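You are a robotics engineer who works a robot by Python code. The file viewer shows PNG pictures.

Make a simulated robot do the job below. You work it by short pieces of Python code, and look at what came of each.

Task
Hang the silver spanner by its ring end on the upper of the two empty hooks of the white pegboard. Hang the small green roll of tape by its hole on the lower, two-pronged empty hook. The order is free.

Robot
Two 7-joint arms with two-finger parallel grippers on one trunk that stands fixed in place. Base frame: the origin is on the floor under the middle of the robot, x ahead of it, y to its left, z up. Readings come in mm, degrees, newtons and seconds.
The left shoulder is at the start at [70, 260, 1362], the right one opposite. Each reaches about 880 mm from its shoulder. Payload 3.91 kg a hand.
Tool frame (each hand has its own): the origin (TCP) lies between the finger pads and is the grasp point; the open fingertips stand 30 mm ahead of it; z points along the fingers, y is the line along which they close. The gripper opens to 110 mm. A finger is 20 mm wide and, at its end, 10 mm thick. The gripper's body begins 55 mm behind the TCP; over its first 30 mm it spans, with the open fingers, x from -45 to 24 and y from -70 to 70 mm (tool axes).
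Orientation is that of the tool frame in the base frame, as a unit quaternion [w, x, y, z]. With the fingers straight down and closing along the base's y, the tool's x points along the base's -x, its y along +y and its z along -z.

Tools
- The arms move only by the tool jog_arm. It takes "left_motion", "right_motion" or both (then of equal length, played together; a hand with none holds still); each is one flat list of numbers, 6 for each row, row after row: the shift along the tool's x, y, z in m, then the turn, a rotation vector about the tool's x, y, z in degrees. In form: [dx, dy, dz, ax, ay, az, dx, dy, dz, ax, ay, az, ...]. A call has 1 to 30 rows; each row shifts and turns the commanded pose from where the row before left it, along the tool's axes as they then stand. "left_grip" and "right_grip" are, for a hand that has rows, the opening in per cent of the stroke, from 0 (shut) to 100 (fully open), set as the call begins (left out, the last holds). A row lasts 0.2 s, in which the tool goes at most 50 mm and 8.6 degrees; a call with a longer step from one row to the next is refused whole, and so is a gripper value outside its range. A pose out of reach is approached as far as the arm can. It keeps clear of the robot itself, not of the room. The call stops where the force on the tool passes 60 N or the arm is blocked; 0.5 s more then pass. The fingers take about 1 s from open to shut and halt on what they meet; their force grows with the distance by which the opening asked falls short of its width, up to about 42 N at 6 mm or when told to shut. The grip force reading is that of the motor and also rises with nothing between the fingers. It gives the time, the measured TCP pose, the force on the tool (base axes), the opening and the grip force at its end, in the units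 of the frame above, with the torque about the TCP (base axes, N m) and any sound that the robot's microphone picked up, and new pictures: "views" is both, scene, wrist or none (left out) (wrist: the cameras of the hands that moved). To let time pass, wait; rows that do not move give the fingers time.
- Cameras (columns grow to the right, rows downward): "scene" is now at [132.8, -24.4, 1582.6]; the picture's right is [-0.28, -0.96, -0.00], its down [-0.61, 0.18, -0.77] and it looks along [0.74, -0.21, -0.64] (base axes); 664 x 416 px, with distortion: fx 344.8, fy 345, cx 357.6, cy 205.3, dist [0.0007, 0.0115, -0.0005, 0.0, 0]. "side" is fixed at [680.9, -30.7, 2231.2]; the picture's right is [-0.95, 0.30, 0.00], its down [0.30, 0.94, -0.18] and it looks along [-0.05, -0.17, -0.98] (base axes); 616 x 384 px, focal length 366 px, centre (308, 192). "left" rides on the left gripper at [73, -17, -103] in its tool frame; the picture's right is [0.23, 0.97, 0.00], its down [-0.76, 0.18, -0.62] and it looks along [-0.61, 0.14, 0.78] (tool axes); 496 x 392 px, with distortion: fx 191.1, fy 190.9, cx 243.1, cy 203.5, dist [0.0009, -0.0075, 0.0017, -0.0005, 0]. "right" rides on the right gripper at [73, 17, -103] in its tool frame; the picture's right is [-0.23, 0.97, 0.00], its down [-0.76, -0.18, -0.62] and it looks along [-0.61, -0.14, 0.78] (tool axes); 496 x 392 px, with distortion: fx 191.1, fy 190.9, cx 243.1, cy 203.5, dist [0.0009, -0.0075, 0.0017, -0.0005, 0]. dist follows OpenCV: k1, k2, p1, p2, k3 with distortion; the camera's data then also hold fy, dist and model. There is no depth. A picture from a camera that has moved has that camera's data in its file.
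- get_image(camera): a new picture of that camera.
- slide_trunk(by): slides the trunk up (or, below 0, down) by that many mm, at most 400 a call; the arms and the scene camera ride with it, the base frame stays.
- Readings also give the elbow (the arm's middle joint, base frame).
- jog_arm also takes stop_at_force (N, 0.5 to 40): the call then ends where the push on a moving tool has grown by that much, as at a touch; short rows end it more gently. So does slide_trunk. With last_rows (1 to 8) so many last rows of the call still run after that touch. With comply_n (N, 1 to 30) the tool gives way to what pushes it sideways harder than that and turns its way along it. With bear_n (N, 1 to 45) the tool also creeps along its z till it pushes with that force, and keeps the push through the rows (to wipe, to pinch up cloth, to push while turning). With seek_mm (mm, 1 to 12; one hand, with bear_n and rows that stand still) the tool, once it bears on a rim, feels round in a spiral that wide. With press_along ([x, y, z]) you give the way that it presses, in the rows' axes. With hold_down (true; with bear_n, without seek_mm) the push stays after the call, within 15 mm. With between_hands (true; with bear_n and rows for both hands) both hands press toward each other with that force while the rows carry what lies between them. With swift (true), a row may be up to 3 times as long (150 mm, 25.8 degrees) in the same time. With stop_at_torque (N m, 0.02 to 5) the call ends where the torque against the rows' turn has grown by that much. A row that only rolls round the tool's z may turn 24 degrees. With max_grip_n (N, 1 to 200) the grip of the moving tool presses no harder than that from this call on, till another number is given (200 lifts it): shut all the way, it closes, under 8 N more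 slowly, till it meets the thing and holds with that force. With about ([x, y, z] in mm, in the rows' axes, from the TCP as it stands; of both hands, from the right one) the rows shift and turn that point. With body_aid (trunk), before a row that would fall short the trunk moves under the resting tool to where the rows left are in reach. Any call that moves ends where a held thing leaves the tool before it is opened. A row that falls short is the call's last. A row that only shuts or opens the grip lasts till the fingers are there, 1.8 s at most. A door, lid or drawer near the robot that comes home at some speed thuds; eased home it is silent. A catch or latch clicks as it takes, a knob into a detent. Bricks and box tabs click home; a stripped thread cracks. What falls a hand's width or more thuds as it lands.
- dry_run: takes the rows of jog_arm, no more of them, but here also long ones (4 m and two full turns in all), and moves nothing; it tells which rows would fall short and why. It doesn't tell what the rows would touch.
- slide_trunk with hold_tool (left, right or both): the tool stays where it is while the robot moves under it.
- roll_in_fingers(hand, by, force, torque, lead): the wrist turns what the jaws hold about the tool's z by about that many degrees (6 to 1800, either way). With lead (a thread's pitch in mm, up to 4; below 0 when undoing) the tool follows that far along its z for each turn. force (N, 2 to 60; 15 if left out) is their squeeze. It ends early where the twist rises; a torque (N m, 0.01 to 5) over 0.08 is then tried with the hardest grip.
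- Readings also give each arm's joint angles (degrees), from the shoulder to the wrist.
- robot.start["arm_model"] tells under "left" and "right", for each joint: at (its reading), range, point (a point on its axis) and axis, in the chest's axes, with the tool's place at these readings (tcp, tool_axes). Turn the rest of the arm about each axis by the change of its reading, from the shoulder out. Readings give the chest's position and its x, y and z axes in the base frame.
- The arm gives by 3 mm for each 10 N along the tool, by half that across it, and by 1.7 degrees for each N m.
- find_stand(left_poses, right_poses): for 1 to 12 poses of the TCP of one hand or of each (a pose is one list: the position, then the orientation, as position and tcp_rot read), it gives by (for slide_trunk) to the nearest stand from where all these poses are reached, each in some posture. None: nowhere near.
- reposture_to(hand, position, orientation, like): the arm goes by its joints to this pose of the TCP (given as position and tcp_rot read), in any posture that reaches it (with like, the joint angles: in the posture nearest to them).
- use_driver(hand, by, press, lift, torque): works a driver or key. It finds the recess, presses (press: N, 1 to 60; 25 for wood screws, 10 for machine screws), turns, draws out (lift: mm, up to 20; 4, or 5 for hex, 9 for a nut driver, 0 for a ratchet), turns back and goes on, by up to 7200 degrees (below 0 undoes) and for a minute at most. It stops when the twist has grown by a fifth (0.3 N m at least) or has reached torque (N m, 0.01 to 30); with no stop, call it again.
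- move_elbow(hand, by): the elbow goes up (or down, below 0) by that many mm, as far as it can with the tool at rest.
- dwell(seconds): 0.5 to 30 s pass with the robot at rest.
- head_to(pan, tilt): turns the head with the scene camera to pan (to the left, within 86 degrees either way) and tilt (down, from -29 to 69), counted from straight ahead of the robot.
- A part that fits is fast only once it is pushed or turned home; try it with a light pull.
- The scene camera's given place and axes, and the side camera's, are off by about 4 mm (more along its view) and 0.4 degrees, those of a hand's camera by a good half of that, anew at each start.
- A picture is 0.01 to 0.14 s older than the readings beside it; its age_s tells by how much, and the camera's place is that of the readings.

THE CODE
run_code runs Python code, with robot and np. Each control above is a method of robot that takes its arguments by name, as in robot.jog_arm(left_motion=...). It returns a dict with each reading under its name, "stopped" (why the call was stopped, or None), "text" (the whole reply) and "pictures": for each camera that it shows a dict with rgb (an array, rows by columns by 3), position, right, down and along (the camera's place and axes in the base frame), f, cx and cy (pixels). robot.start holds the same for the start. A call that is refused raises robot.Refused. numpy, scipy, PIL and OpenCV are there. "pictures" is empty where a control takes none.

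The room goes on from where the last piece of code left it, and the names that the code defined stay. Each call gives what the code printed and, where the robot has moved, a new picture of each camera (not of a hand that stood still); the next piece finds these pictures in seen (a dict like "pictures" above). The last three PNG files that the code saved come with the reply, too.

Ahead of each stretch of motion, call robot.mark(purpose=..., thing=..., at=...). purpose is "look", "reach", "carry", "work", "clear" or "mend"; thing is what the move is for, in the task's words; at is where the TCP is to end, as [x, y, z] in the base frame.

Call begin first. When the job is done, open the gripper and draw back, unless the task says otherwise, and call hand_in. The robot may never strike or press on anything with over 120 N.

Request:
begin()

```text
The code runs in /workdir/runs/start0.
time: 0.0
left_position: [386.1, -25.7, 1485.1]
left_tcp_rot: [0.0, 0.0, 1.0, -0.001]
left_contact_force: [0.9, 0.2, 0.1]
left_torque: [-0.01, 0.02, 0.0]
left_gripper_width: 110.0
left_grip_force: 0.0
left_joint angles: [160.5, -5.8, -116.6, 86.3, -55.8, 72.0, -171.8]
left_elbow: [207.3, 193.7, 1712.6]
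right_position: [401.0, -363.2, 1446.8]
right_tcp_rot: [0.0, -0.001, 1.0, 0.001]
right_contact_force: [0.6, 0.6, -0.1]
right_torque: [-0.02, -0.03, 0.0]
right_gripper_width: 109.9
right_grip_force: 0.1
right_joint angles: [-11.9, 146.7, 36.0, 106.6, -80.7, 55.7, 136.8]
right_elbow: [162.9, -453.7, 1675.9]
trunk travel left (down, up): [-872.0, 68.0]
chest position: [0.0, -0.5, 1361.9]
chest axes: [[1.0, 0.0, -0.0001], [0.0, 1.0, 0.0002], [0.0001, -0.0002, 1.0]]
head pan, tilt: [-16.2, 39.8]
at 0 s; pictures: scene, right, left, side
```

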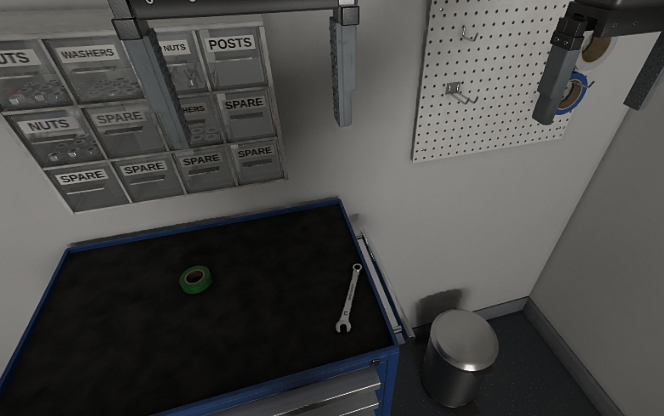

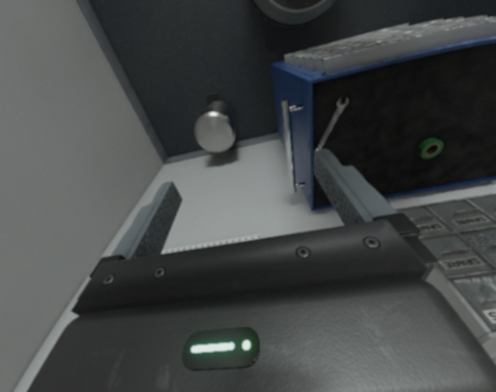

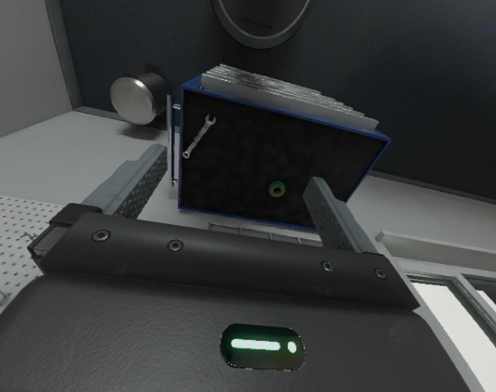

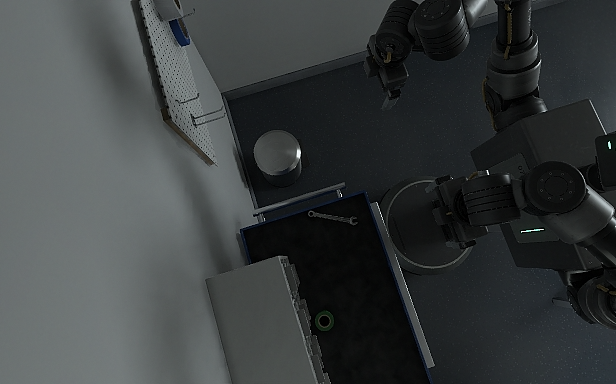

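```python
import numpy as np, cv2
from PIL import Image
S=robot.start
print(S.keys())
for k,v in S['pictures'].items():
    print(k,{a:(b if a!='rgb' else b.shape) for a,b in v.items()})
print(S['arm_model'])
def save(p,name,box=None,s=4,gam=1.0):
    im=p['rgb']
    if box: im=im[box[1]:box[3],box[0]:box[2]]
    im=cv2.resize(im,None,fx=s,fy=s,interpolation=cv2.INTER_CUBIC)
    if gam!=1: im=(255*(im/255.)**gam).astype(np.uint8)
    Image.fromarray(im).save(name)
P0=S['pictures']
save(P0['scene'],'a.png',(400,0,620,180),5)
save(P0['side'],'b.png',(120,0,280,180),6,0.7)
save(P0['scene'],'c.png',(150,230,410,360),4,0.7)
```

```text
dict_keys(['stopped', 'text', 'time', 'left_position', 'left_tcp_rot', 'left_contact_force', 'left_torque', 'left_gripper_width', 'left_grip_force', 'left_joint angles', 'left_elbow', 'right_position', 'right_tcp_rot', 'right_contact_force', 'right_torque', 'right_gripper_width', 'right_grip_force', 'right_joint angles', 'right_elbow', 'trunk travel left (down, up)', 'chest position', 'chest axes', 'head pan, tilt', 'pictures', 'arm_model'])
scene {'position': array([ 132.8,  -24.4, 1582.6]), 'right': array([-2.797e-01, -9.601e-01, -1.000e-04]), 'down': array([-0.6149,  0.1793, -0.768 ]), 'along': array([ 0.7373, -0.2147, -0.6405]), 'f': 344.8, 'cx': 357.6, 'cy': 205.3, 'fy': 345.0, 'dist': array([ 0.0007,  0.0115, -0.0005,  0.    ,  0.    ]), 'model': 'radial', 'age_s': 0.025, 'rgb': (416, 664, 3)}
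right {'position': array([ 328.6, -345.7, 1547.9]), 'right': array([0.2277, 0.9737, 0.0015]), 'down': array([ 0.7616, -0.1789,  0.6229]), 'along': array([ 0.6068, -0.1407, -0.7823]), 'f': 191.1, 'cx': 243.1, 'cy': 203.5, 'fy': 190.9, 'dist': array([ 0.0009, -0.0075,  0.0017, -0.0005,  0.    ]), 'model': 'radial', 'age_s': 0.036, 'rgb': (392, 496, 3)}
left {'position': array([ 313.6,  -42.3, 1588.1]), 'right': array([-0.2286,  0.9735, -0.0015]), 'down': array([0.7608, 0.1795, 0.6237]), 'along': array([ 0.6074,  0.1414, -0.7817]), 'f': 191.1, 'cx': 243.1, 'cy': 203.5, 'fy': 190.9, 'dist': array([ 0.0009, -0.0075,  0.0017, -0.0005,  0.    ]), 'model': 'radial', 'age_s': 0.028, 'rgb': (392, 496, 3)}
side {'position': array([ 680.9,  -30.7, 2231.2]), 'right': array([-0.954 ,  0.2997,  0.    ]), 'down': array([ 0.2951,  0.9392, -0.1757]), 'along': array([-0.0527, -0.1676, -0.9844]), 'f': 366.3, 'cx': 308.0, 'cy': 192.0, 'age_s': 0.042, 'rgb': (384, 616, 3)}
{'left': {'at': [160.48, -5.81, -116.55, 86.33, -55.8, 71.95, -171.83], 'range': [[-66.0, 170.0], [-23.0, 147.0], [-147.0, 147.0], [2.0, 144.0], [-84.0, 84.0], [-115.0, 115.0], [-172.0, 172.0]], 'point': [[69.8, 188.0, 0.0], [69.8, 260.4, 0.0], [107.6, 248.9, 106.5], [207.7, 194.6, 347.6], [312.7, -14.4, 336.7], [385.7, -24.9, 312.7], [385.7, -24.9, 257.7]], 'axis': [[0.0, -1.0, 0.0002], [-0.9426, 0.0001, 0.334], [-0.3323, 0.101, -0.9377], [0.8583, 0.4447, -0.2562], [-0.3066, 0.0439, -0.9508], [0.1421, 0.9899, -0.0002], [0.0, 0.0002, 1.0]], 'slides': [False, False, False, False, False, False, False], 'tcp': [385.7, -24.9, 122.7], 'tool_axes': [[-1.0, -0.0001, 0.0], [-0.0001, 1.0, -0.0002], [0.0, -0.0002, -1.0]]}, 'right': {'at': [-11.88, 146.68, 35.98, 106.56, -80.67, 55.73, 136.76], 'range': [[-66.0, 170.0], [-23.0, 147.0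], [-147.0, 147.0], [2.0, 144.0], [-84.0, 84.0], [-115.0, 115.0], [-172.0, 172.0]], 'point': [[69.8, -187.5, 0.1], [69.8, -259.9, 0.1], [89.4, -322.3, 93.0], [161.5, -452.5, 314.2], [353.7, -319.0, 319.0], [400.5, -362.8, 275.3], [400.5, -362.8, 220.3]], 'axis': [[0.0, -1.0, 0.0002], [-0.9786, 0.0, 0.2057], [0.1719, -0.5492, 0.8178], [-0.4835, 0.6763, 0.5557], [0.4093, -0.3865, 0.8265], [0.6852, 0.7284, 0.0013], [0.0011, 0.0008, -1.0]], 'slides': [False, False, False, False, False, False, False], 'tcp': [400.7, -362.7, 85.3], 'tool_axes': [[-1.0, 0.0001, -0.0011], [0.0001, 1.0, 0.0008], [0.0011, 0.0008, -1.0]]}}
at 0 s; pictures: a.png, b.png, c.png
```

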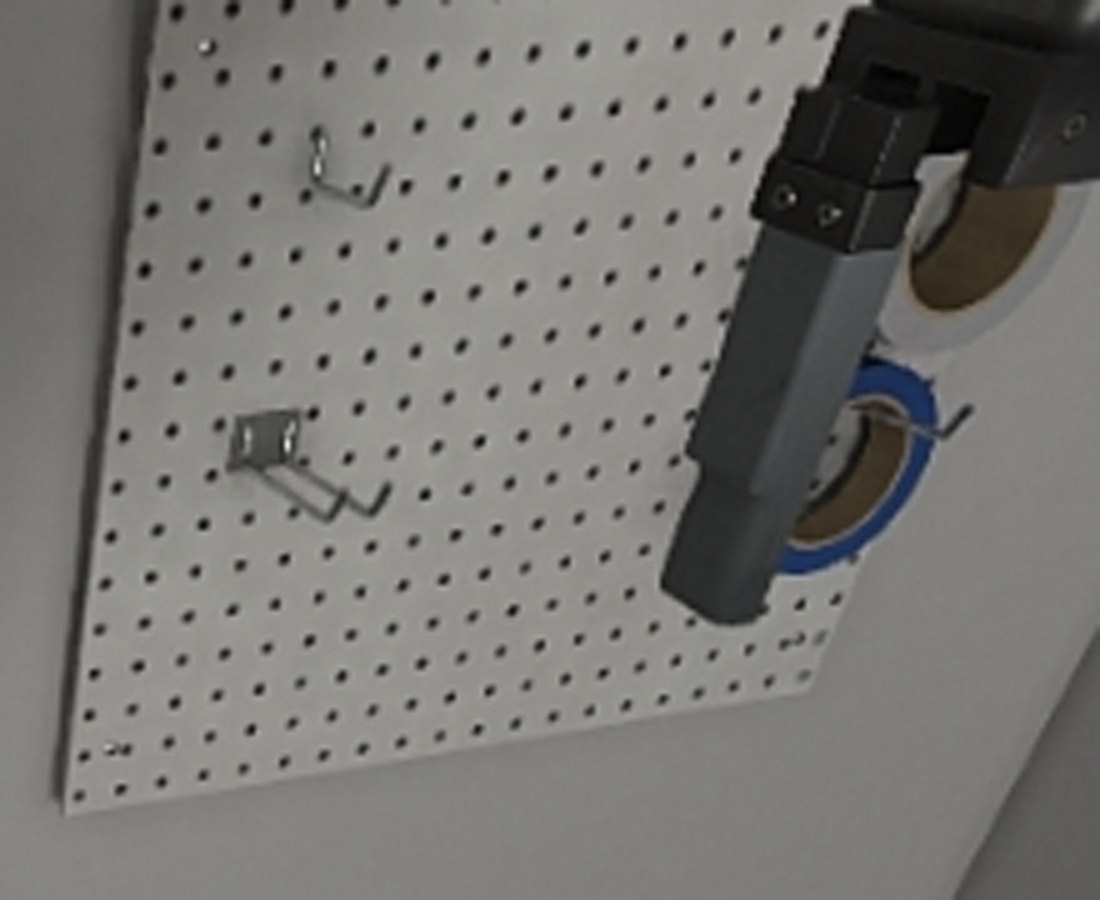

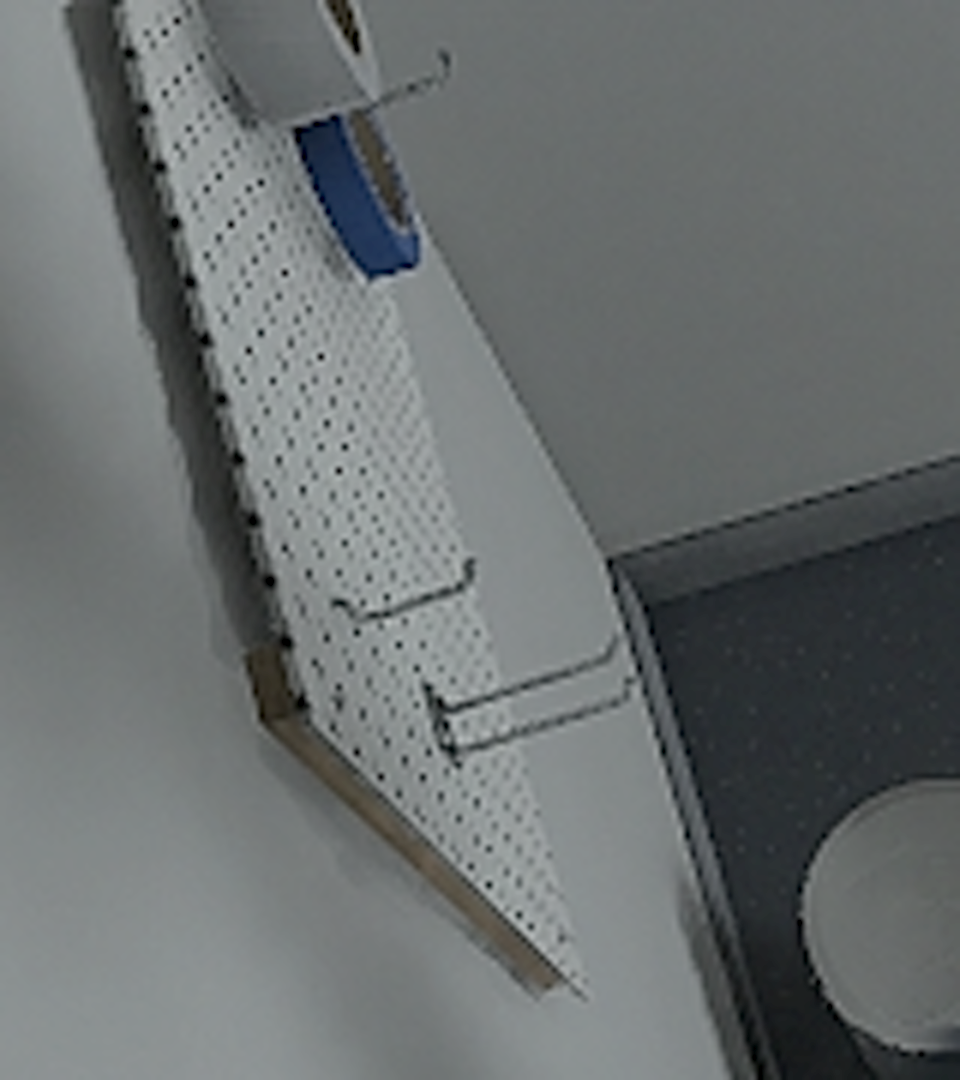

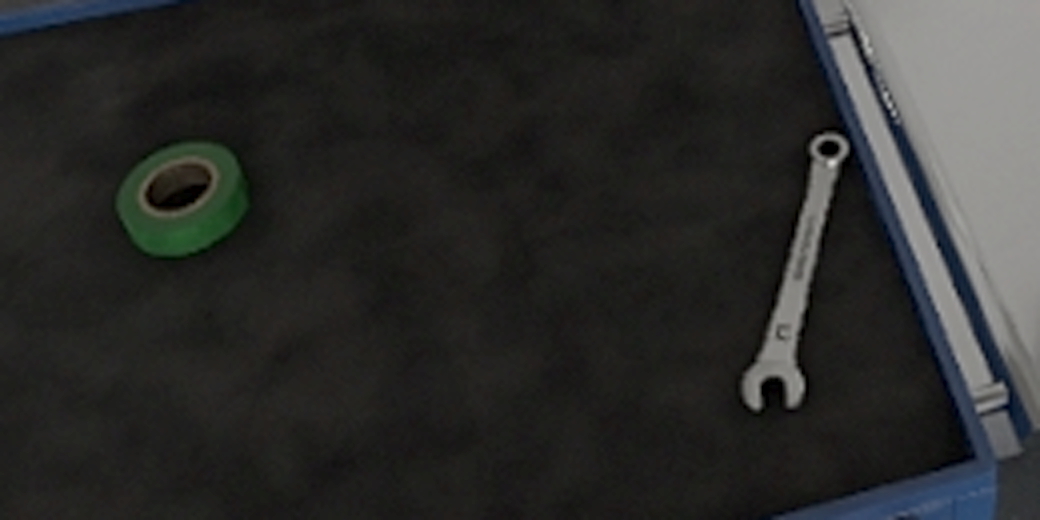

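```python
from scipy.spatial.transform import Rotation as Rot
def ray(p,u,v):
    fy=p.get('fy',p['f'])
    K=np.array([[p['f'],0,p['cx']],[0,fy,p['cy']],[0,0,1.]])
    d=np.array(p.get('dist',np.zeros(5)),float)
    x,y=cv2.undistortPoints(np.array([[[u,v]]],float),K,d)[0,0]
    r=x*p['right']+y*p['down']+p['along']
    return np.array(p['position'],float),r/np.linalg.norm(r)
def proj(p,X):
    X=np.atleast_2d(np.array(X,float))-p['position']
    c=np.stack([X@p['right'],X@p['down'],X@p['along']],1)
    fy=p.get('fy',p['f'])
    K=np.array([[p['f'],0,p['cx']],[0,fy,p['cy']],[0,0,1.]])
    d=np.array(p.get('dist',np.zeros(5)),float)
    return cv2.projectPoints(c,np.zeros(3),np.zeros(3),K,d)[0][:,0]
def tri(*obs):
    A=np.zeros((3,3));b=np.zeros(3)
    rs=[ray(*o) for o in obs]
    for o,r in rs:
        M=np.eye(3)-np.outer(r,r);A+=M;b+=M@o
    X=np.linalg.solve(A,b)
    return X,[round(float(np.linalg.norm(np.cross(X-o,r))),1) for o,r in rs]
def onz(p,u,v,z):
    o,r=ray(p,u,v);return o+r*(z-o[2])/r[2]
def E(U,V,box,s): return ((U+.5)/s-.5+box[0],(V+.5)/s-.5+box[1])
np.set_printoptions(precision=1,suppress=True)
sc,sd=P0['scene'],P0['side']
A=lambda U,V:(sc,*E(U,V,(400,0),5)); B=lambda U,V:(sd,*E(U,V,(120,0),6))
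for n,a,b in [('up tip',(388,168),(470,562)),('up bend',(369,204),(468,586)),('up root',(318,183),(365,616)),('up top',(318,133),(338,602)),
 ('loR tip',(388,486),(617,638)),('loR bend',(372,513),(610,657)),('loL tip',(344,494),(631,681)),('loL bend',(328,519),(625,700)),('loR root',(290,458),(447,712)),('loL root',(250,463),(458,752)),('corner',(65,815),(586,998))]:
    print(n,*tri(A(*a),B(*b)))
save(sd,'a.png',(290,195,380,240),10,0.7)
save(sd,'b.png',(300,300,350,345),14,0.7)
save(P0['left'],'c.png',(170,100,310,210),7,0.7)
```

```text
up tip [ 818.8 -486.  1395.4] [0.4, 0.4]
up bend [ 824.8 -484.3 1380.1] [0.4, 0.4]
up root [ 868.9 -485.4 1377.9] [0.4, 0.4]
up top [ 873.7 -484.  1397.3] [0.6, 0.6]
loR tip [ 783.9 -496.8 1270.8] [0.7, 0.7]
loR bend [ 791.1 -496.5 1255.1] [0.5, 0.5]
loL tip [ 783.4 -474.6 1269.9] [0.9, 0.9]
loL bend [ 789.9 -473.3 1255.6] [0.7, 0.7]
loR root [ 871.3 -497.3 1250. ] [1.4, 1.4]
loL root [ 871.4 -476.  1249.9] [0.8, 0.8]
corner [ 878.2 -403.7 1053.7] [1.1, 1.1]
at 0 s; pictures: a.png, b.png, c.png
```

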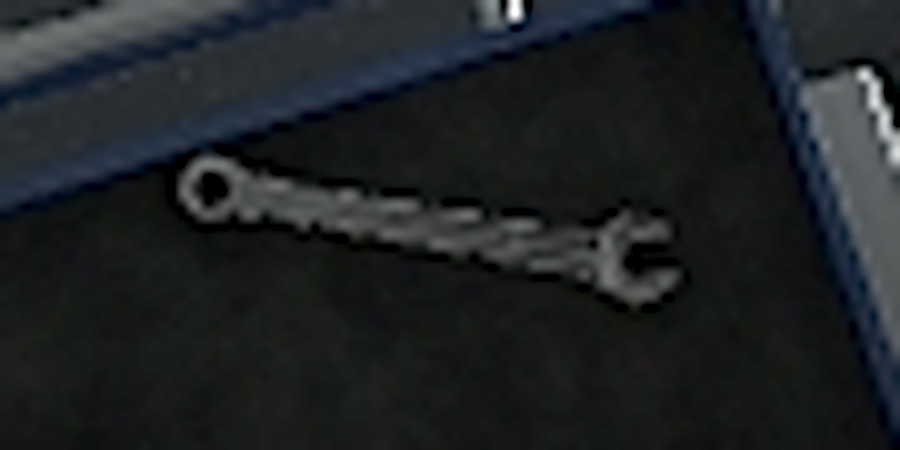

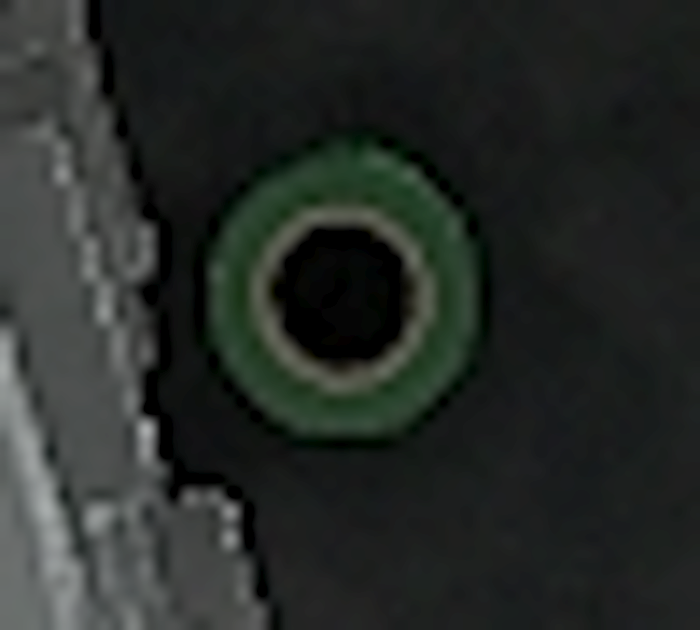

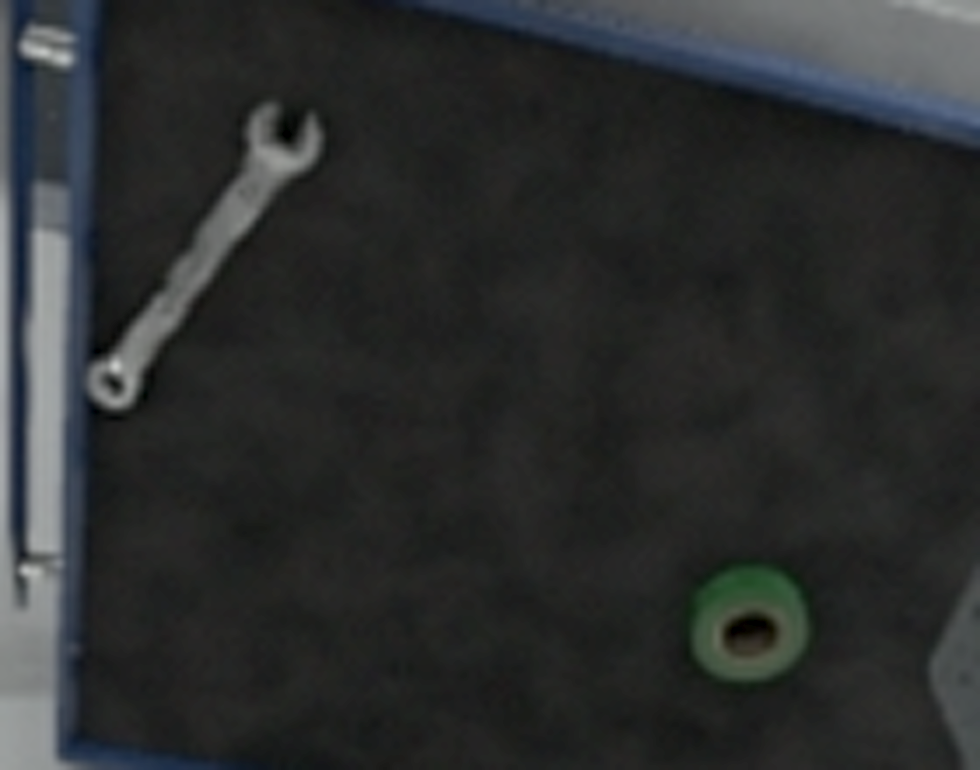

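```python
C=lambda U,V:(sc,*E(U,V,(150,230),4)); D=lambda U,V:(sd,*E(U,V,(290,195),10)); D2=lambda U,V:(sd,*E(U,V,(300,300),14)); L=lambda U,V:(P0['left'],*E(U,V,(170,100),7))
for n,o in [('ring',(C(829,148),D(211,187),L(113,384))),('jawroot',(C(774,375),D(627,256),L(281,147))),('tape',(C(180,187),D2(343,296),L(750,634)))]:
    print(n,*tri(*o),*tri(o[0],o[1]),*tri(o[1],o[2]))
zt=895
for n,o in [('tl',D2(207,296)),('tr',D2(483,296)),('il',D2(272,296)),('ir',D2(415,296))]: print(n,onz(*o,zt))
for n,o in [('ringl',C(809,148)),('ringr',C(849,148)),('hl',C(819,148)),('hr',C(840,148)),('shl',C(790,260)),('shr',C(817,260)),('jl',C(752,411)),('jr',C(795,409))]: print(n,onz(*o,880))
for n,a,b in [('cart fr',(398,346),(367,192)),('cart br',(339,198),(240,229))]:
    print(n,*tri((sc,*a),(sd,*b)))
save(sd,'a.png',(180,170,460,384),4,0.6)
save(sc,'b.png',(0,0,340,260),3,0.7)
```

```text
ring [ 627.4 -169.7  971.6] [3.1, 1.5, 1.7] [ 627.4 -169.   971. ] [2.3, 2.3] [ 627.2 -171.1  973.1] [0.0, 0.0]
jawroot [ 498.  -103.8  971. ] [2.9, 1.8, 1.4] [ 497.6 -103.2  970.5] [2.3, 2.3] [ 497.9 -105.   974. ] [0.3, 0.3]
tape [691.7 180.2 981.1] [2.9, 1.2, 1.7] [691.5 180.9 981.9] [2.0, 2.0] [692.  178.9 980.1] [0.2, 0.2]
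tl [725.  183.3 895. ]
tr [659.4 203.9 895. ]
il [709.5 188.1 895. ]
ir [675.5 198.8 895. ]
ringl [ 704.8 -175.3  880. ]
ringr [ 697.5 -200.5  880. ]
hl [ 703.  -181.6  880. ]
hr [ 699.1 -194.8  880. ]
shl [ 623.8 -140.8  880. ]
shr [ 619.2 -156.6  880. ]
jl [533.7 -95.2 880. ]
jr [ 528.3 -118.3  880. ]
cart fr [ 418.7 -183.3  981.9] [1.1, 1.1]
cart br [ 874.  -188.5  978.1] [2.7, 2.7]
at 0 s; pictures: a.png, b.png
```

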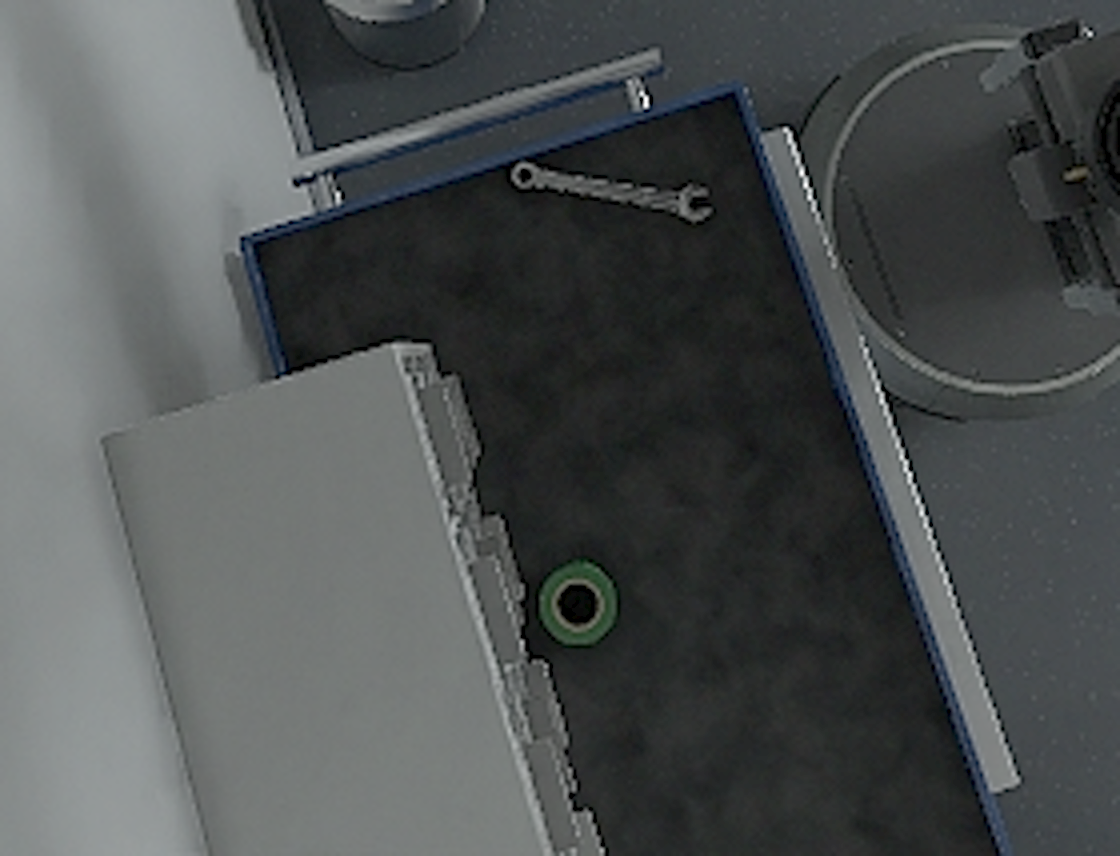

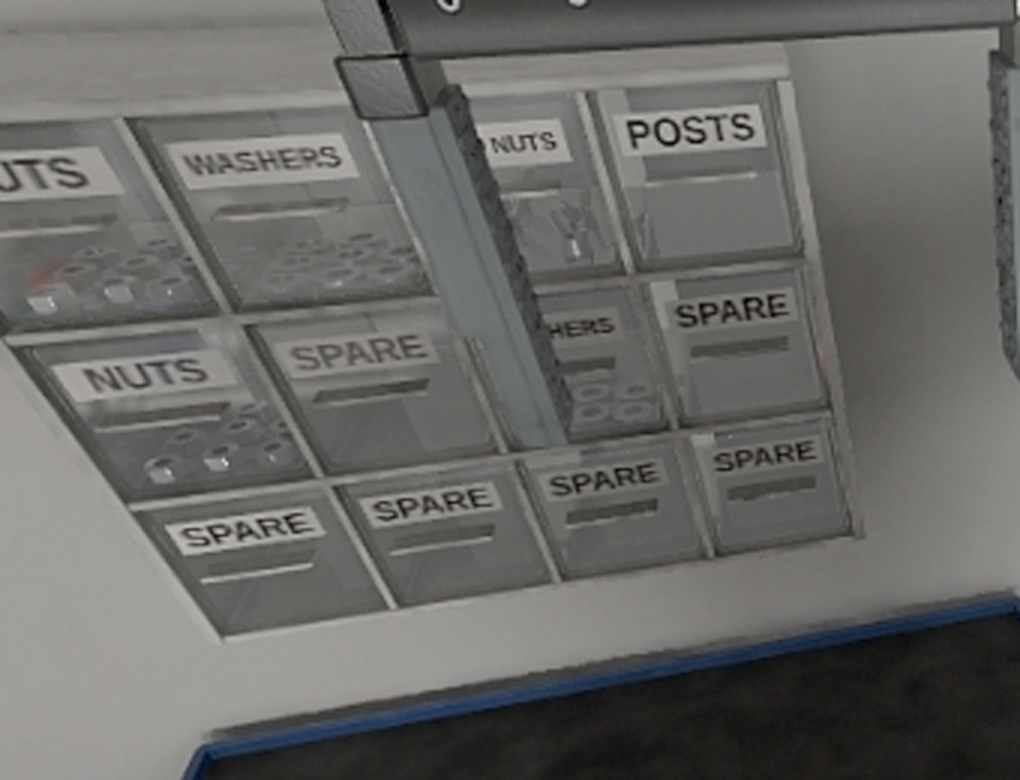

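```python
print('cab top', tri((sc,263,22),(sd,287.5,256)))
o,r=ray(sc,287,179)
for x in (725,735): print('cab bottom',o+r*(x-o[0])/r[0])
pts={n:onz(*C(*o),970) for n,o in dict(ring=(829,148),rl=(809,148),rr=(849,148),hl=(819,148),hr=(840,148),nl=(761,353),nr=(794,359),hdl=(741,385),hdr=(806,388),root=(774,375),jl=(755,411),jr=(795,409)).items()}
ax=pts['root']-pts['ring'];ax/=np.linalg.norm(ax);ay=np.cross([0,0,1],ax)
for n,p in pts.items(): print(n,round((p-pts['ring'])@ax,1),round((p-pts['ring'])@ay,1))
AM=S['arm_model']
def fk(h,q,full=False):
    m=AM[h];R=np.eye(3);t=np.zeros(3);js=[]
    for i in range(7):
        p=np.array(m['point'][i]);a=np.array(m['axis'][i]);a=a/np.linalg.norm(a)
        js.append(R@p+t)
        Ri=Rot.from_rotvec(a*np.radians(q[i]-m['at'][i])).as_matrix()
        t=R@(p-Ri@p)+t;R=R@Ri
    P=R@np.array(m['tcp'])+t;T=R@np.array(m['tool_axes']).T
    return (P,T,js) if full else (P,T)
from scipy.optimize import least_squares
def ik(h,P,T,q0,cz):
    lo,hi=np.array(AM[h]['range']).T
    q0=np.clip(q0,lo+1.1,hi-1.1)
    def f(q):
        p,t=fk(h,q)
        return np.r_[p+[0,-.5,cz]-P,200*Rot.from_matrix(t@T.T).as_rotvec(),0.01*(q-q0)]
    s=least_squares(f,q0,bounds=(lo+1,hi-1),max_nfev=60)
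    return s.x,np.linalg.norm(s.fun[:6])
def ori(az,pitch,roll=0):
    # tool z: azimuth az, pitched down by pitch; tool x on the upper/forward side
    a,p=np.radians([az,pitch])
    z=np.array([np.cos(a)*np.cos(p),np.sin(a)*np.cos(p),-np.sin(p)])
    x=np.array([np.cos(a)*np.sin(p),np.sin(a)*np.sin(p),np.cos(p)])
    return np.stack([x,np.cross(z,x),z],1)@Rot.from_euler('z',roll,degrees=True).as_matrix()
def quat(T): q=Rot.from_matrix(T).as_quat();return [q[3],*q[:3]]
def mat(q): return Rot.from_quat([*q[1:],q[0]]).as_matrix()
poses={'sp':([570,-141,995],ori(-27,90)),'thr':([760,-485,1367],ori(0,50)),'hang':([830,-485,1315],ori(0,0)),
 'tape45':([680,172,995],ori(35,45)),'tape55':([683,174,995],ori(35,55)),'th-45':([800,-485,1230],ori(0,-45)),'th-20':([770,-485,1262],ori(0,-20))}
rng=np.random.default_rng(0)
lo,hi=np.array(AM['right']['range']).T
for n,(P,T) in poses.items():
    r=robot.find_stand(right_poses=[[*map(float,P),*map(float,quat(T))]])
    print(n,r['text'])
```

```text
cab top (array([ 720.4,  -47.3, 1462.2]), [1.3, 1.3])
cab bottom [ 725.   -46.8 1173. ]
cab bottom [ 735.   -47.2 1166.1]
ring 0.0 0.0
rl 2.1 -11.2
rr -2.1 11.2
hl 1.0 -5.6
hr -1.2 6.2
nl 135.4 -9.0
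nr 135.7 7.9
hdl 154.3 -14.7
hdr 150.1 16.9
root 146.1 -0.0
jl 166.5 -4.9
jr 161.9 13.8
sp by: 0.0
thr by: 0.0
hang by: 0.0
tape45 by: -200.0
tape55 by: -200.0
th-45 by: -200.0
th-20 by: -100.0
at 0 s; pictures: scene, side
```

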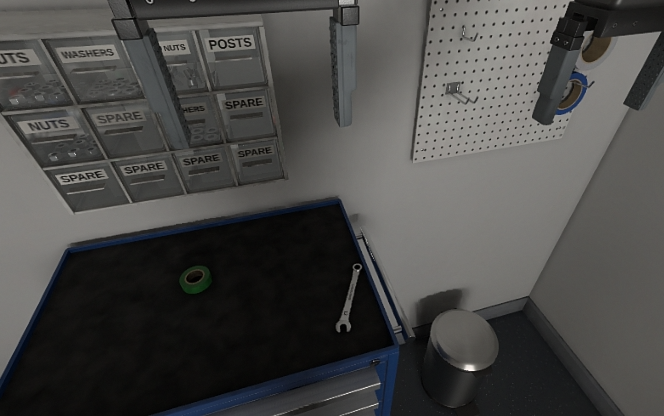

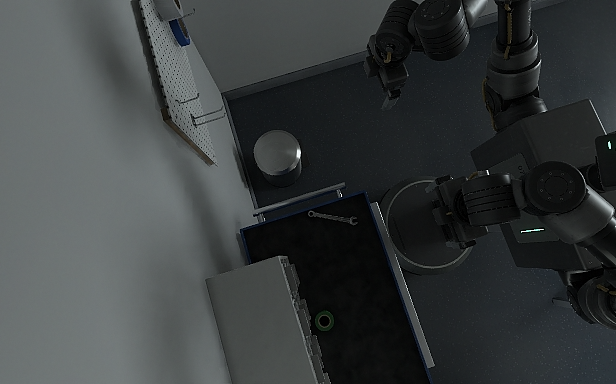

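```python
def avg(cam,n=6):
    ps=[robot.get_image(camera=cam)['pictures'][cam] for _ in range(n)]
    p=dict(ps[-1]);p['rgb']=np.mean([q['rgb'] for q in ps],0).round().astype(np.uint8);return p
sc1=avg('scene');sd1=avg('side')
save(sc1,'a.png',(435,15,495,115),11)
save(sd1,'b.png',(165,80,240,135),14)
def rows_to(P0_,T0,wps,step=45,ang=8):
    rows=[];P,T=np.array(P0_,float),T0
    for w in wps:
        Q,U=np.array(w[0],float),w[1]
        rv=Rot.from_matrix(T.T@U).as_rotvec()
        n=w[2] if len(w)>2 else max(1,int(np.ceil(max(np.linalg.norm(Q-P)/step,np.degrees(np.linalg.norm(rv))/ang))))
        for i in range(n):
            Ti=T@Rot.from_rotvec(rv*i/n).as_matrix()
            rows.append([*(Ti.T@(Q-P)/n/1000),*np.degrees(rv/n)])
        P,T=Q,U
    return [float(x) for r in rows for x in r]
Pc=np.array(S['right_position']);Tc=mat(S['right_tcp_rot'])
for mid in (-103,77):
    wp=[([480,-250,1280],ori(mid,90),4),([570,-141,1080],ori(-27,90),4),([570,-141,995],ori(-27,90),1),([570,-141,1080],ori(-27,90),1),([720,-485,1390],ori(0,50),6),([760,-485,1367],ori(0,50),1),([830,-485,1315],ori(0,0),4)]
    r=robot.dry_run(right_motion=rows_to(Pc,Tc,wp));print(mid,r['text'])
```

```text
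-103 right hand would fall short: row 5, 6, 7, 8, 9, 10, 11, 12, 13 (row 5: joint 2, 5 at its end (1 is at the shoulder); short by 31.0 mm and 9.0 degrees; another posture of the arm reaches the last pose; with body_aid the robot looks for a place from which the rows are in reach)
77 right hand would fall short: row 2, 3, 4, 5, 6, 7, 8, 9, 10, 11, 12, 13 (row 2: joint 5, 7 at its end (1 is at the shoulder); short by 54.0 mm and 25.0 degrees; another posture of the arm reaches the last pose; with body_aid the robot looks for a place from which the rows are in reach)
at 0 s; pictures: scene, side, a.png, b.png
```

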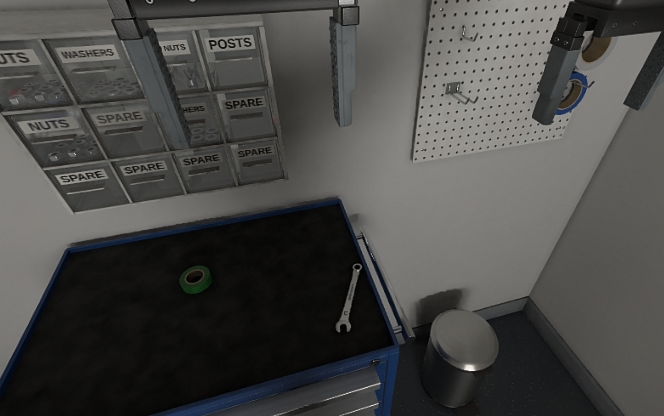

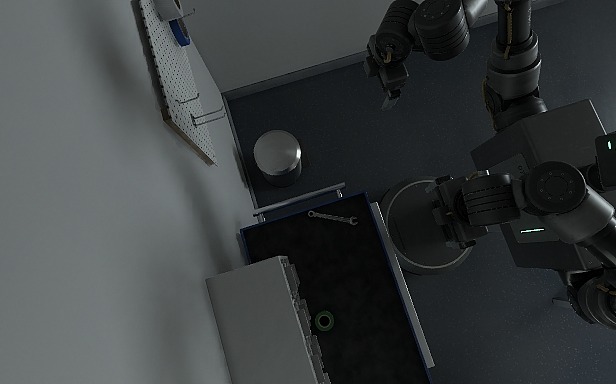

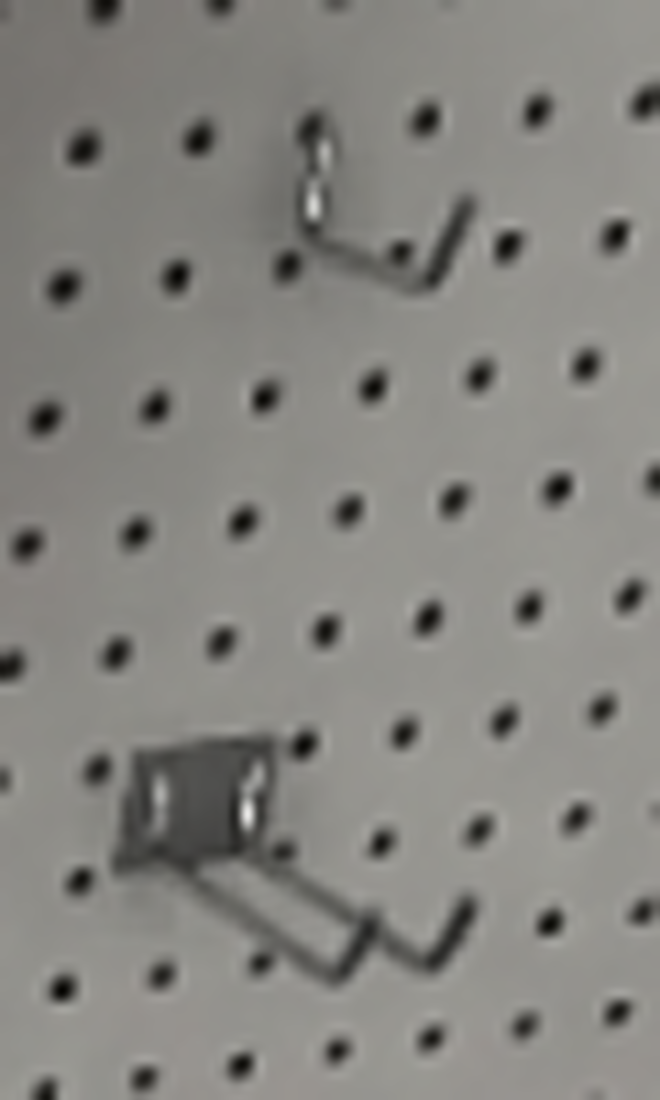

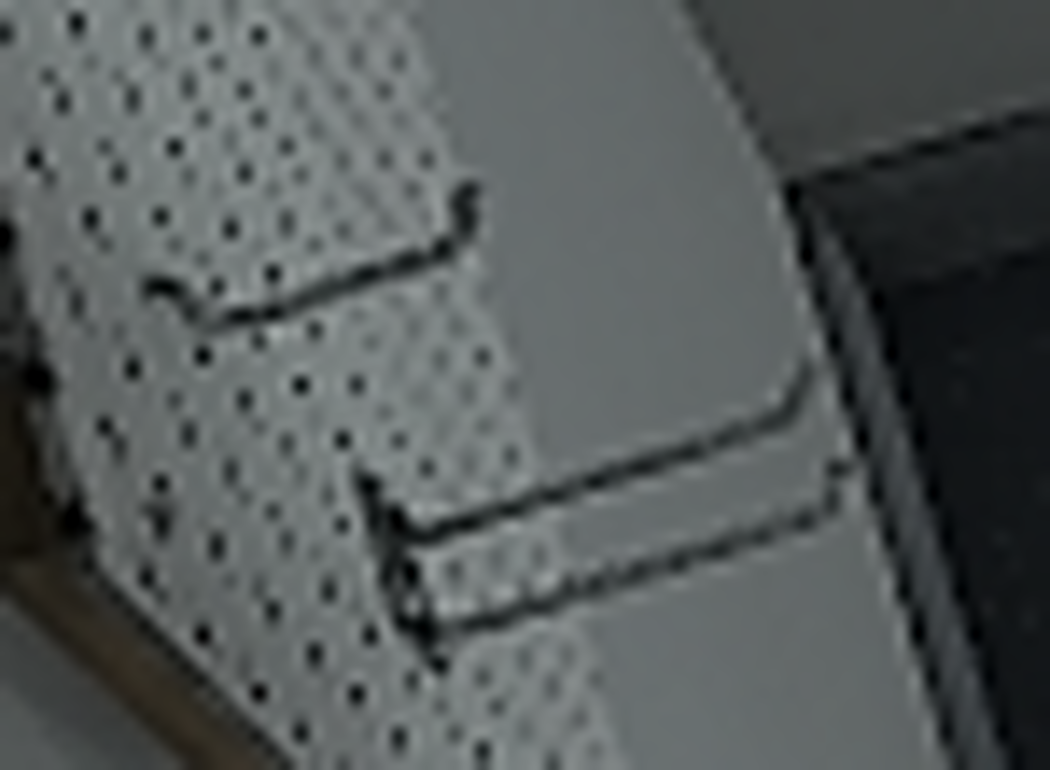

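```python
import time
def ikc(h,P,T,q0,cz,w=0.5):
    lo,hi=np.array(AM[h]['range']).T;mid=(lo+hi)/2;half=(hi-lo)/2
    q0=np.clip(q0,lo+1.1,hi-1.1)
    def f(q):
        p,t=fk(h,q)
        return np.r_[p+[0,-.5,cz]-P,200*Rot.from_matrix(t@T.T).as_rotvec(),w*4*((q-mid)/half)**3]
    s=least_squares(f,q0,bounds=(lo+1,hi-1),max_nfev=50)
    return s.x,np.linalg.norm(s.fun[:6])
t0=time.time()
np.set_printoptions(precision=1,suppress=True,linewidth=150)
for n,cz in [('sp',1362),('thr',1362),('hang',1362),('tape45',1160),('th-45',1160)]:
    P,T=poses[n];sol=[]
    for k in range(10):
        q,e=ikc('right',np.array(P),T,rng.uniform(lo,hi)*0.8,cz)
        if e<2 and not any(np.abs(q-s).max()<15 for s in sol): sol.append(q)
    print(n)
    for q in sol: print('  ',q,'margin',np.minimum(q-lo,hi-q).min().round(),'elbow',fk('right',q,1)[2][3]+[0,0,cz])
print(time.time()-t0)
```

```text
sp
   [  92.2   12.4 -117.9   79.8  -63.2    6.8    5.5] margin 21.0 elbow [ 445.6 -314.3 1362.1]
thr
   [114.3  35.5 -98.8  38.1 -68.8   5.9 -85.4] margin 15.0 elbow [ 368.6 -454.9 1492. ]
   [-54.3 146.   43.4  51.4 -46.1  24.9 -60.8] margin 1.0 elbow [ 347.4 -453.8 1533.8]
   [ 91.1  11.3  13.4  36.8  70.1 -86.3  92.8] margin 14.0 elbow [ 438.9 -341.  1399.3]
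   [109.7  34.7 -80.1  31.7 -74.8  -6.9 -95.3] margin 9.0 elbow [ 377.4 -449.9 1478.1]
   [ 84.7  13.5   7.   47.   55.7 -95.6 109.9] margin 19.0 elbow [ 438.1 -352.1 1358.9]
hang
   [  69.9   47.7  -58.4   65.    -4.2  -14.2 -109.6] margin 62.0 elbow [ 332.9 -522.1 1283.4]
   [ 95.7  -5.7 108.7  64.9   6.8 -57.5  65.7] margin 17.0 elbow [ 448.4 -251.8 1390.2]
   [ 74.8  -4.8  74.9  63.5 -22.5 -52.7 123.7] margin 18.0 elbow [ 438.3 -257.7 1270.6]
   [  77.    49.7  -74.2   65.     0.8  -14.  -100.3] margin 63.0 elbow [ 332.2 -529.4 1310.3]
tape45
   [ 91.  -11.6 -84.5  55.5 -54.1 -23.9 -67.4] margin 11.0 elbow [ 434.1 -153.3 1169.4]
th-45
   [  69.4   36.6  -62.3   46.    45.    11.9 -109.4] margin 39.0 elbow [ 374.7 -463.4 1061.2]
   [ 75.   37.1 -81.   41.1  54.1   3.7 -97.1] margin 30.0 elbow [ 380.5 -463.7 1082.1]
   [ 70.    9.   61.8  39.8 -56.1   1.  145.3] margin 27.0 elbow [ 422.1 -345.8 1047.5]
2.6366686820983887
at 0 s; pictures: none, as the robot has not moved
```

```python
Ppre=np.array([574,-143,1075.]);Tsp=ori(-27,90)
q1,e=ikc('right',Ppre,Tsp,np.array([92,12,-118,80,-63,7,5.]),1362);print(q1,e)
q0=np.array(S['right_joint angles'])
for s in np.linspace(0,1,11):
    p,t,js=fk('right',q0+(q1-q0)*s,1);print(round(s,1),p+[0,0,1362],t[:,2],js[3]+[0,0,1362],js[5]+[0,0,1362])
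print(tri((sc,529,297),(sd,222,93)))
```

```text
[ 103.2   12.8 -120.6   85.3  -63.3   15.     9.6] 0.012406877916256083
0.0 [ 400.6 -362.7 1447.1] [ 0. -0. -1.] [ 161.6 -452.4 1676.2] [ 400.5 -362.6 1637.1]
0.1 [ 383.1 -464.  1430.5] [ 0.1  0.2 -1. ] [ 100.7 -527.8 1629.3] [ 358.6 -494.9 1616.4]
0.2 [ 367.8 -532.5 1372.1] [ 0.2  0.3 -0.9] [  63.4 -586.6 1555.4] [ 325.4 -594.2 1546.7]
0.3 [ 371.5 -554.2 1287.6] [ 0.3  0.5 -0.8] [  58.8 -624.4 1468. ] [ 321.3 -645.6 1446.5]
0.4 [ 397.7 -525.9 1200.7] [ 0.2  0.6 -0.7] [  89.  -638.5 1383.3] [ 352.2 -643.5 1342.8]
0.5 [ 437.  -455.9 1131.1] [ 0.2  0.7 -0.7] [ 148.8 -628.5 1317.1] [ 408.5 -592.2 1260.5]
0.6 [ 474.4 -362.3 1086.9] [ 0.   0.7 -0.7] [ 226.6 -596.  1280.6] [ 471.6 -504.7 1212.7]
0.7 [ 500.2 -267.7 1064. ] [-0.1  0.7 -0.7] [ 307.6 -544.  1278.8] [ 523.7 -399.3 1198.9]
0.8 [ 516.6 -192.9 1053.9] [-0.2  0.5 -0.8] [ 376.9 -476.9 1309.4] [ 555.5 -295.1 1209.3]
0.9 [ 536.6 -150.9 1054.3] [-0.2  0.3 -0.9] [ 422.8 -399.8 1364.6] [ 569.3 -206.9 1232.9]
1.0 [ 574.  -142.5 1075. ] [ 0.  0. -1.] [ 438.5 -317.4 1432.4] [ 574.1 -142.5 1265. ]
(array([  887.1, -1140.1,   118.4]), [0.4, 0.4])
at 0 s; pictures: none, as the robot has not moved
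```

```python
def show(r):
    global Pc,Tc,last
    last=r;Pc=np.array(r['right_position'],float);Tc=mat(r['right_tcp_rot'])
    print('stopped',r['stopped'],'t',r['time'])
    for k in ['right_position','right_tcp_rot','right_contact_force','right_torque','right_gripper_width','right_grip_force','right_joint angles','chest position']: print(' ',k,r.get(k))
    for l in r['text'].split('\n'):
        if 'sound' in l or 'heard' in l: print(l)
fl=lambda v:[float(x) for x in v]
Ppre=np.array([574,-143,1110.])
robot.mark(purpose='reach',thing='silver spanner',at=fl(Ppre))
r=robot.reposture_to(hand='right',position=fl(Ppre),orientation=fl(quat(Tsp)),like=fl(q1));show(r)
```

```text
Traceback (most recent call last):
  File "code8", line 12, in <module>
    r=robot.reposture_to(hand='right',position=fl(Ppre),orientation=fl(quat(Tsp)),like=fl(q1));show(r)
Refused: it found no way there; nothing moved
at 0 s; pictures: scene, side
```

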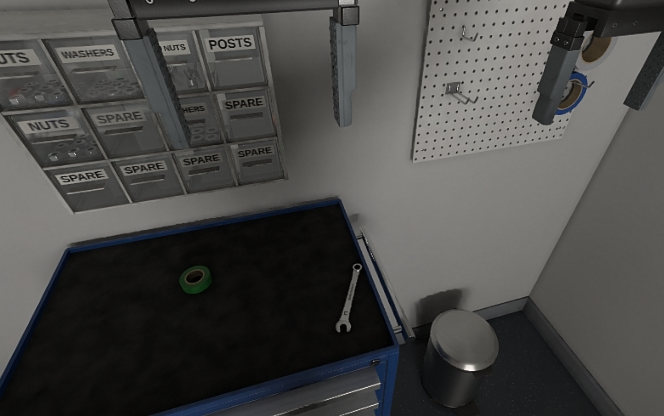

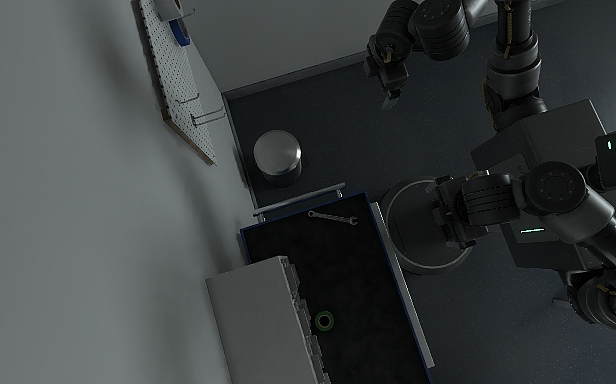

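```python
q1,e=ikc('right',Ppre,Tsp,q1,1362);print(q1)
wp=[]
for s in np.linspace(0,1,27)[1:]:
    p,t=fk('right',q0+(q1-q0)*s);wp.append((p+[0,-.5,1362],Rot.from_matrix(t).as_matrix(),1))
rows=rows_to(Pc,Tc,wp);R_=np.array(rows).reshape(-1,6);print(np.linalg.norm(R_[:,:3],axis=1).max(),np.linalg.norm(R_[:,3:],axis=1).max())
print(robot.dry_run(right_motion=rows)['text'])
def bulge(qa,qb):
    ps=np.array([fk('right',qa+(qb-qa)*s)[0] for s in np.linspace(0,1,21)])
    d=ps[-1]-ps[0];t=np.clip((ps-ps[0])@d/(d@d),0,1)
    return np.linalg.norm(ps-ps[0]-t[:,None]*d,axis=1).max().round(), (min(ps[0,2],ps[-1,2])-ps[:,2].min()).round()
for s in (.5,.6,.7,.8,.9,1):
    q=q0+(q1-q0)*s;print(s,q,fk('right',q)[0]+[0,0,1362],bulge(q0,q))
```

```text
[ 107.8   12.7 -121.5   86.9  -63.4   18.8   10.8]
0.042012750092412655 11.35167036109109
every row is in reach
0.5 [ 48.   79.7 -42.8  96.7 -72.1  37.3  73.8] [ 439.9 -447.6 1147.7] (np.float64(156.0), np.float64(0.0))
0.6 [ 59.9  66.3 -58.5  94.8 -70.3  33.6  61.2] [ 478.2 -353.6 1109.5] (np.float64(201.0), np.float64(0.0))
0.7 [ 71.9  52.9 -74.3  92.8 -68.6  29.9  48.6] [ 503.7 -259.6 1091.5] (np.float64(231.0), np.float64(0.0))
0.8 [ 83.9  39.5 -90.   90.8 -66.9  26.2  36. ] [ 519.1 -186.5 1084.6] (np.float64(250.0), np.float64(0.0))
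0.9 [  95.9   26.1 -105.8   88.9  -65.1   22.5   23.4] [ 538.1 -147.1 1087. ] (np.float64(258.0), np.float64(3.0))
1 [ 107.8   12.7 -121.5   86.9  -63.4   18.8   10.8] [ 574.  -142.5 1110. ] (np.float64(264.0), np.float64(26.0))
at 0 s; pictures: scene, side
```

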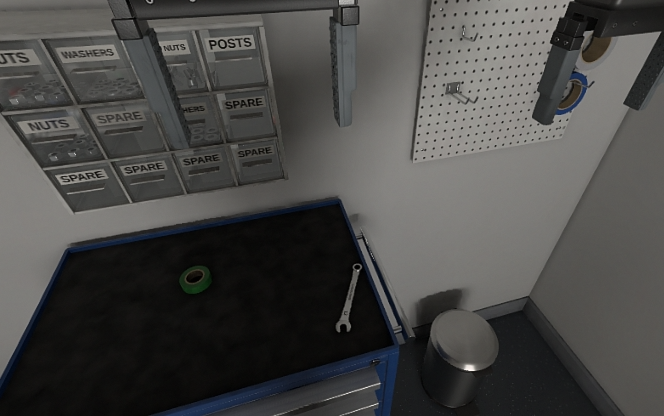

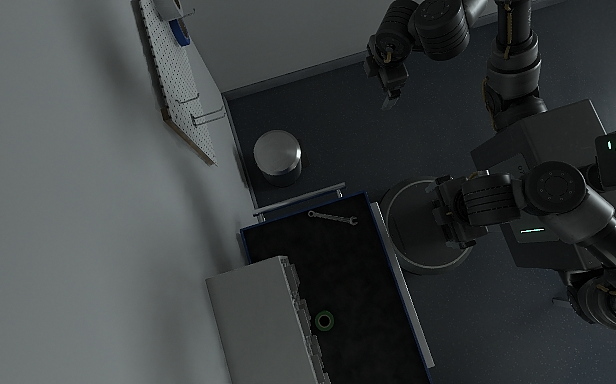

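```python
def resample(path,step=46,ang=8.2,nmin=1):
    c=[0]
    for (p,t),(q,u) in zip(path[:-1],path[1:]):
        c.append(c[-1]+max(np.linalg.norm(q-p)/step,np.degrees(Rot.from_matrix(t.T@u).magnitude())/ang,1e-6))
    c=np.array(c);n=max(nmin,int(np.ceil(c[-1])));out=[]
    for s in np.linspace(0,c[-1],n+1)[1:]:
        i=min(np.searchsorted(c,s,side='right')-1,len(c)-2);f=(s-c[i])/(c[i+1]-c[i])
        (p,t),(q,u)=path[i],path[i+1]
        out.append((p+(q-p)*f,t@Rot.from_rotvec(Rot.from_matrix(t.T@u).as_rotvec()*f).as_matrix(),1))
    return out
def slerp(t,u,f): return t@Rot.from_rotvec(Rot.from_matrix(t.T@u).as_rotvec()*f).as_matrix()
cands={}
for b in (0,.3,.5,.7,1):
    path=[(Pc,Tc)]
    for s in np.linspace(0,1,41)[1:]:
        p,t=fk('right',q0+(q1-q0)*s);p=p+[0,-.5,1362];t=Rot.from_matrix(t).as_matrix()
        pl=Pc+(Ppre-Pc)*s;tl=slerp(Tc,Tsp,s)
        pp=pl+(p-pl)*b;pp[2]=max(pp[2],1110+60*(1-s))
        path.append((pp,slerp(tl,t,b)))
    path[-1]=(Ppre,Tsp)
    wp=resample(path);cands[b]=wp
    print(b,len(wp),robot.dry_run(right_motion=rows_to(Pc,Tc,wp+[([574,-143,995],Tsp,1)]))['text'])
```

```text
0 19 right hand would fall short: row 11, 12, 13, 14, 15, 16, 17, 18, 19, 20 (row 11: joint 2, 5 at its end (1 is at the shoulder); short by 9.0 mm and 3.0 degrees; another posture of the arm reaches the last pose; with body_aid the robot looks for a place from which the rows are in reach)
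0.3 20 right hand would fall short: row 14, 15, 16, 17, 18, 19, 20, 21 (row 14: joint 1, 2 at its end (1 is at the shoulder); short by 6.0 mm and 2.0 degrees; another posture of the arm reaches the last pose; with body_aid the robot looks for a place from which the rows are in reach)
0.5 20 right hand would fall short: row 14, 15, 16, 17, 18, 19, 20, 21 (row 14: joint 1, 2 at its end (1 is at the shoulder); short by 4.0 mm and 1.0 degrees; another posture of the arm reaches the last pose; with body_aid the robot looks for a place from which the rows are in reach)
0.7 22 right hand would fall short: row 16, 17, 18, 19, 20, 21, 22, 23 (row 16: joint 1, 2 at its end (1 is at the shoulder); short by 13.0 mm and 5.0 degrees; another posture of the arm reaches the last pose; with body_aid the robot looks for a place from which the rows are in reach)
1 26 every row is in reach
at 0 s; pictures: scene, side
```

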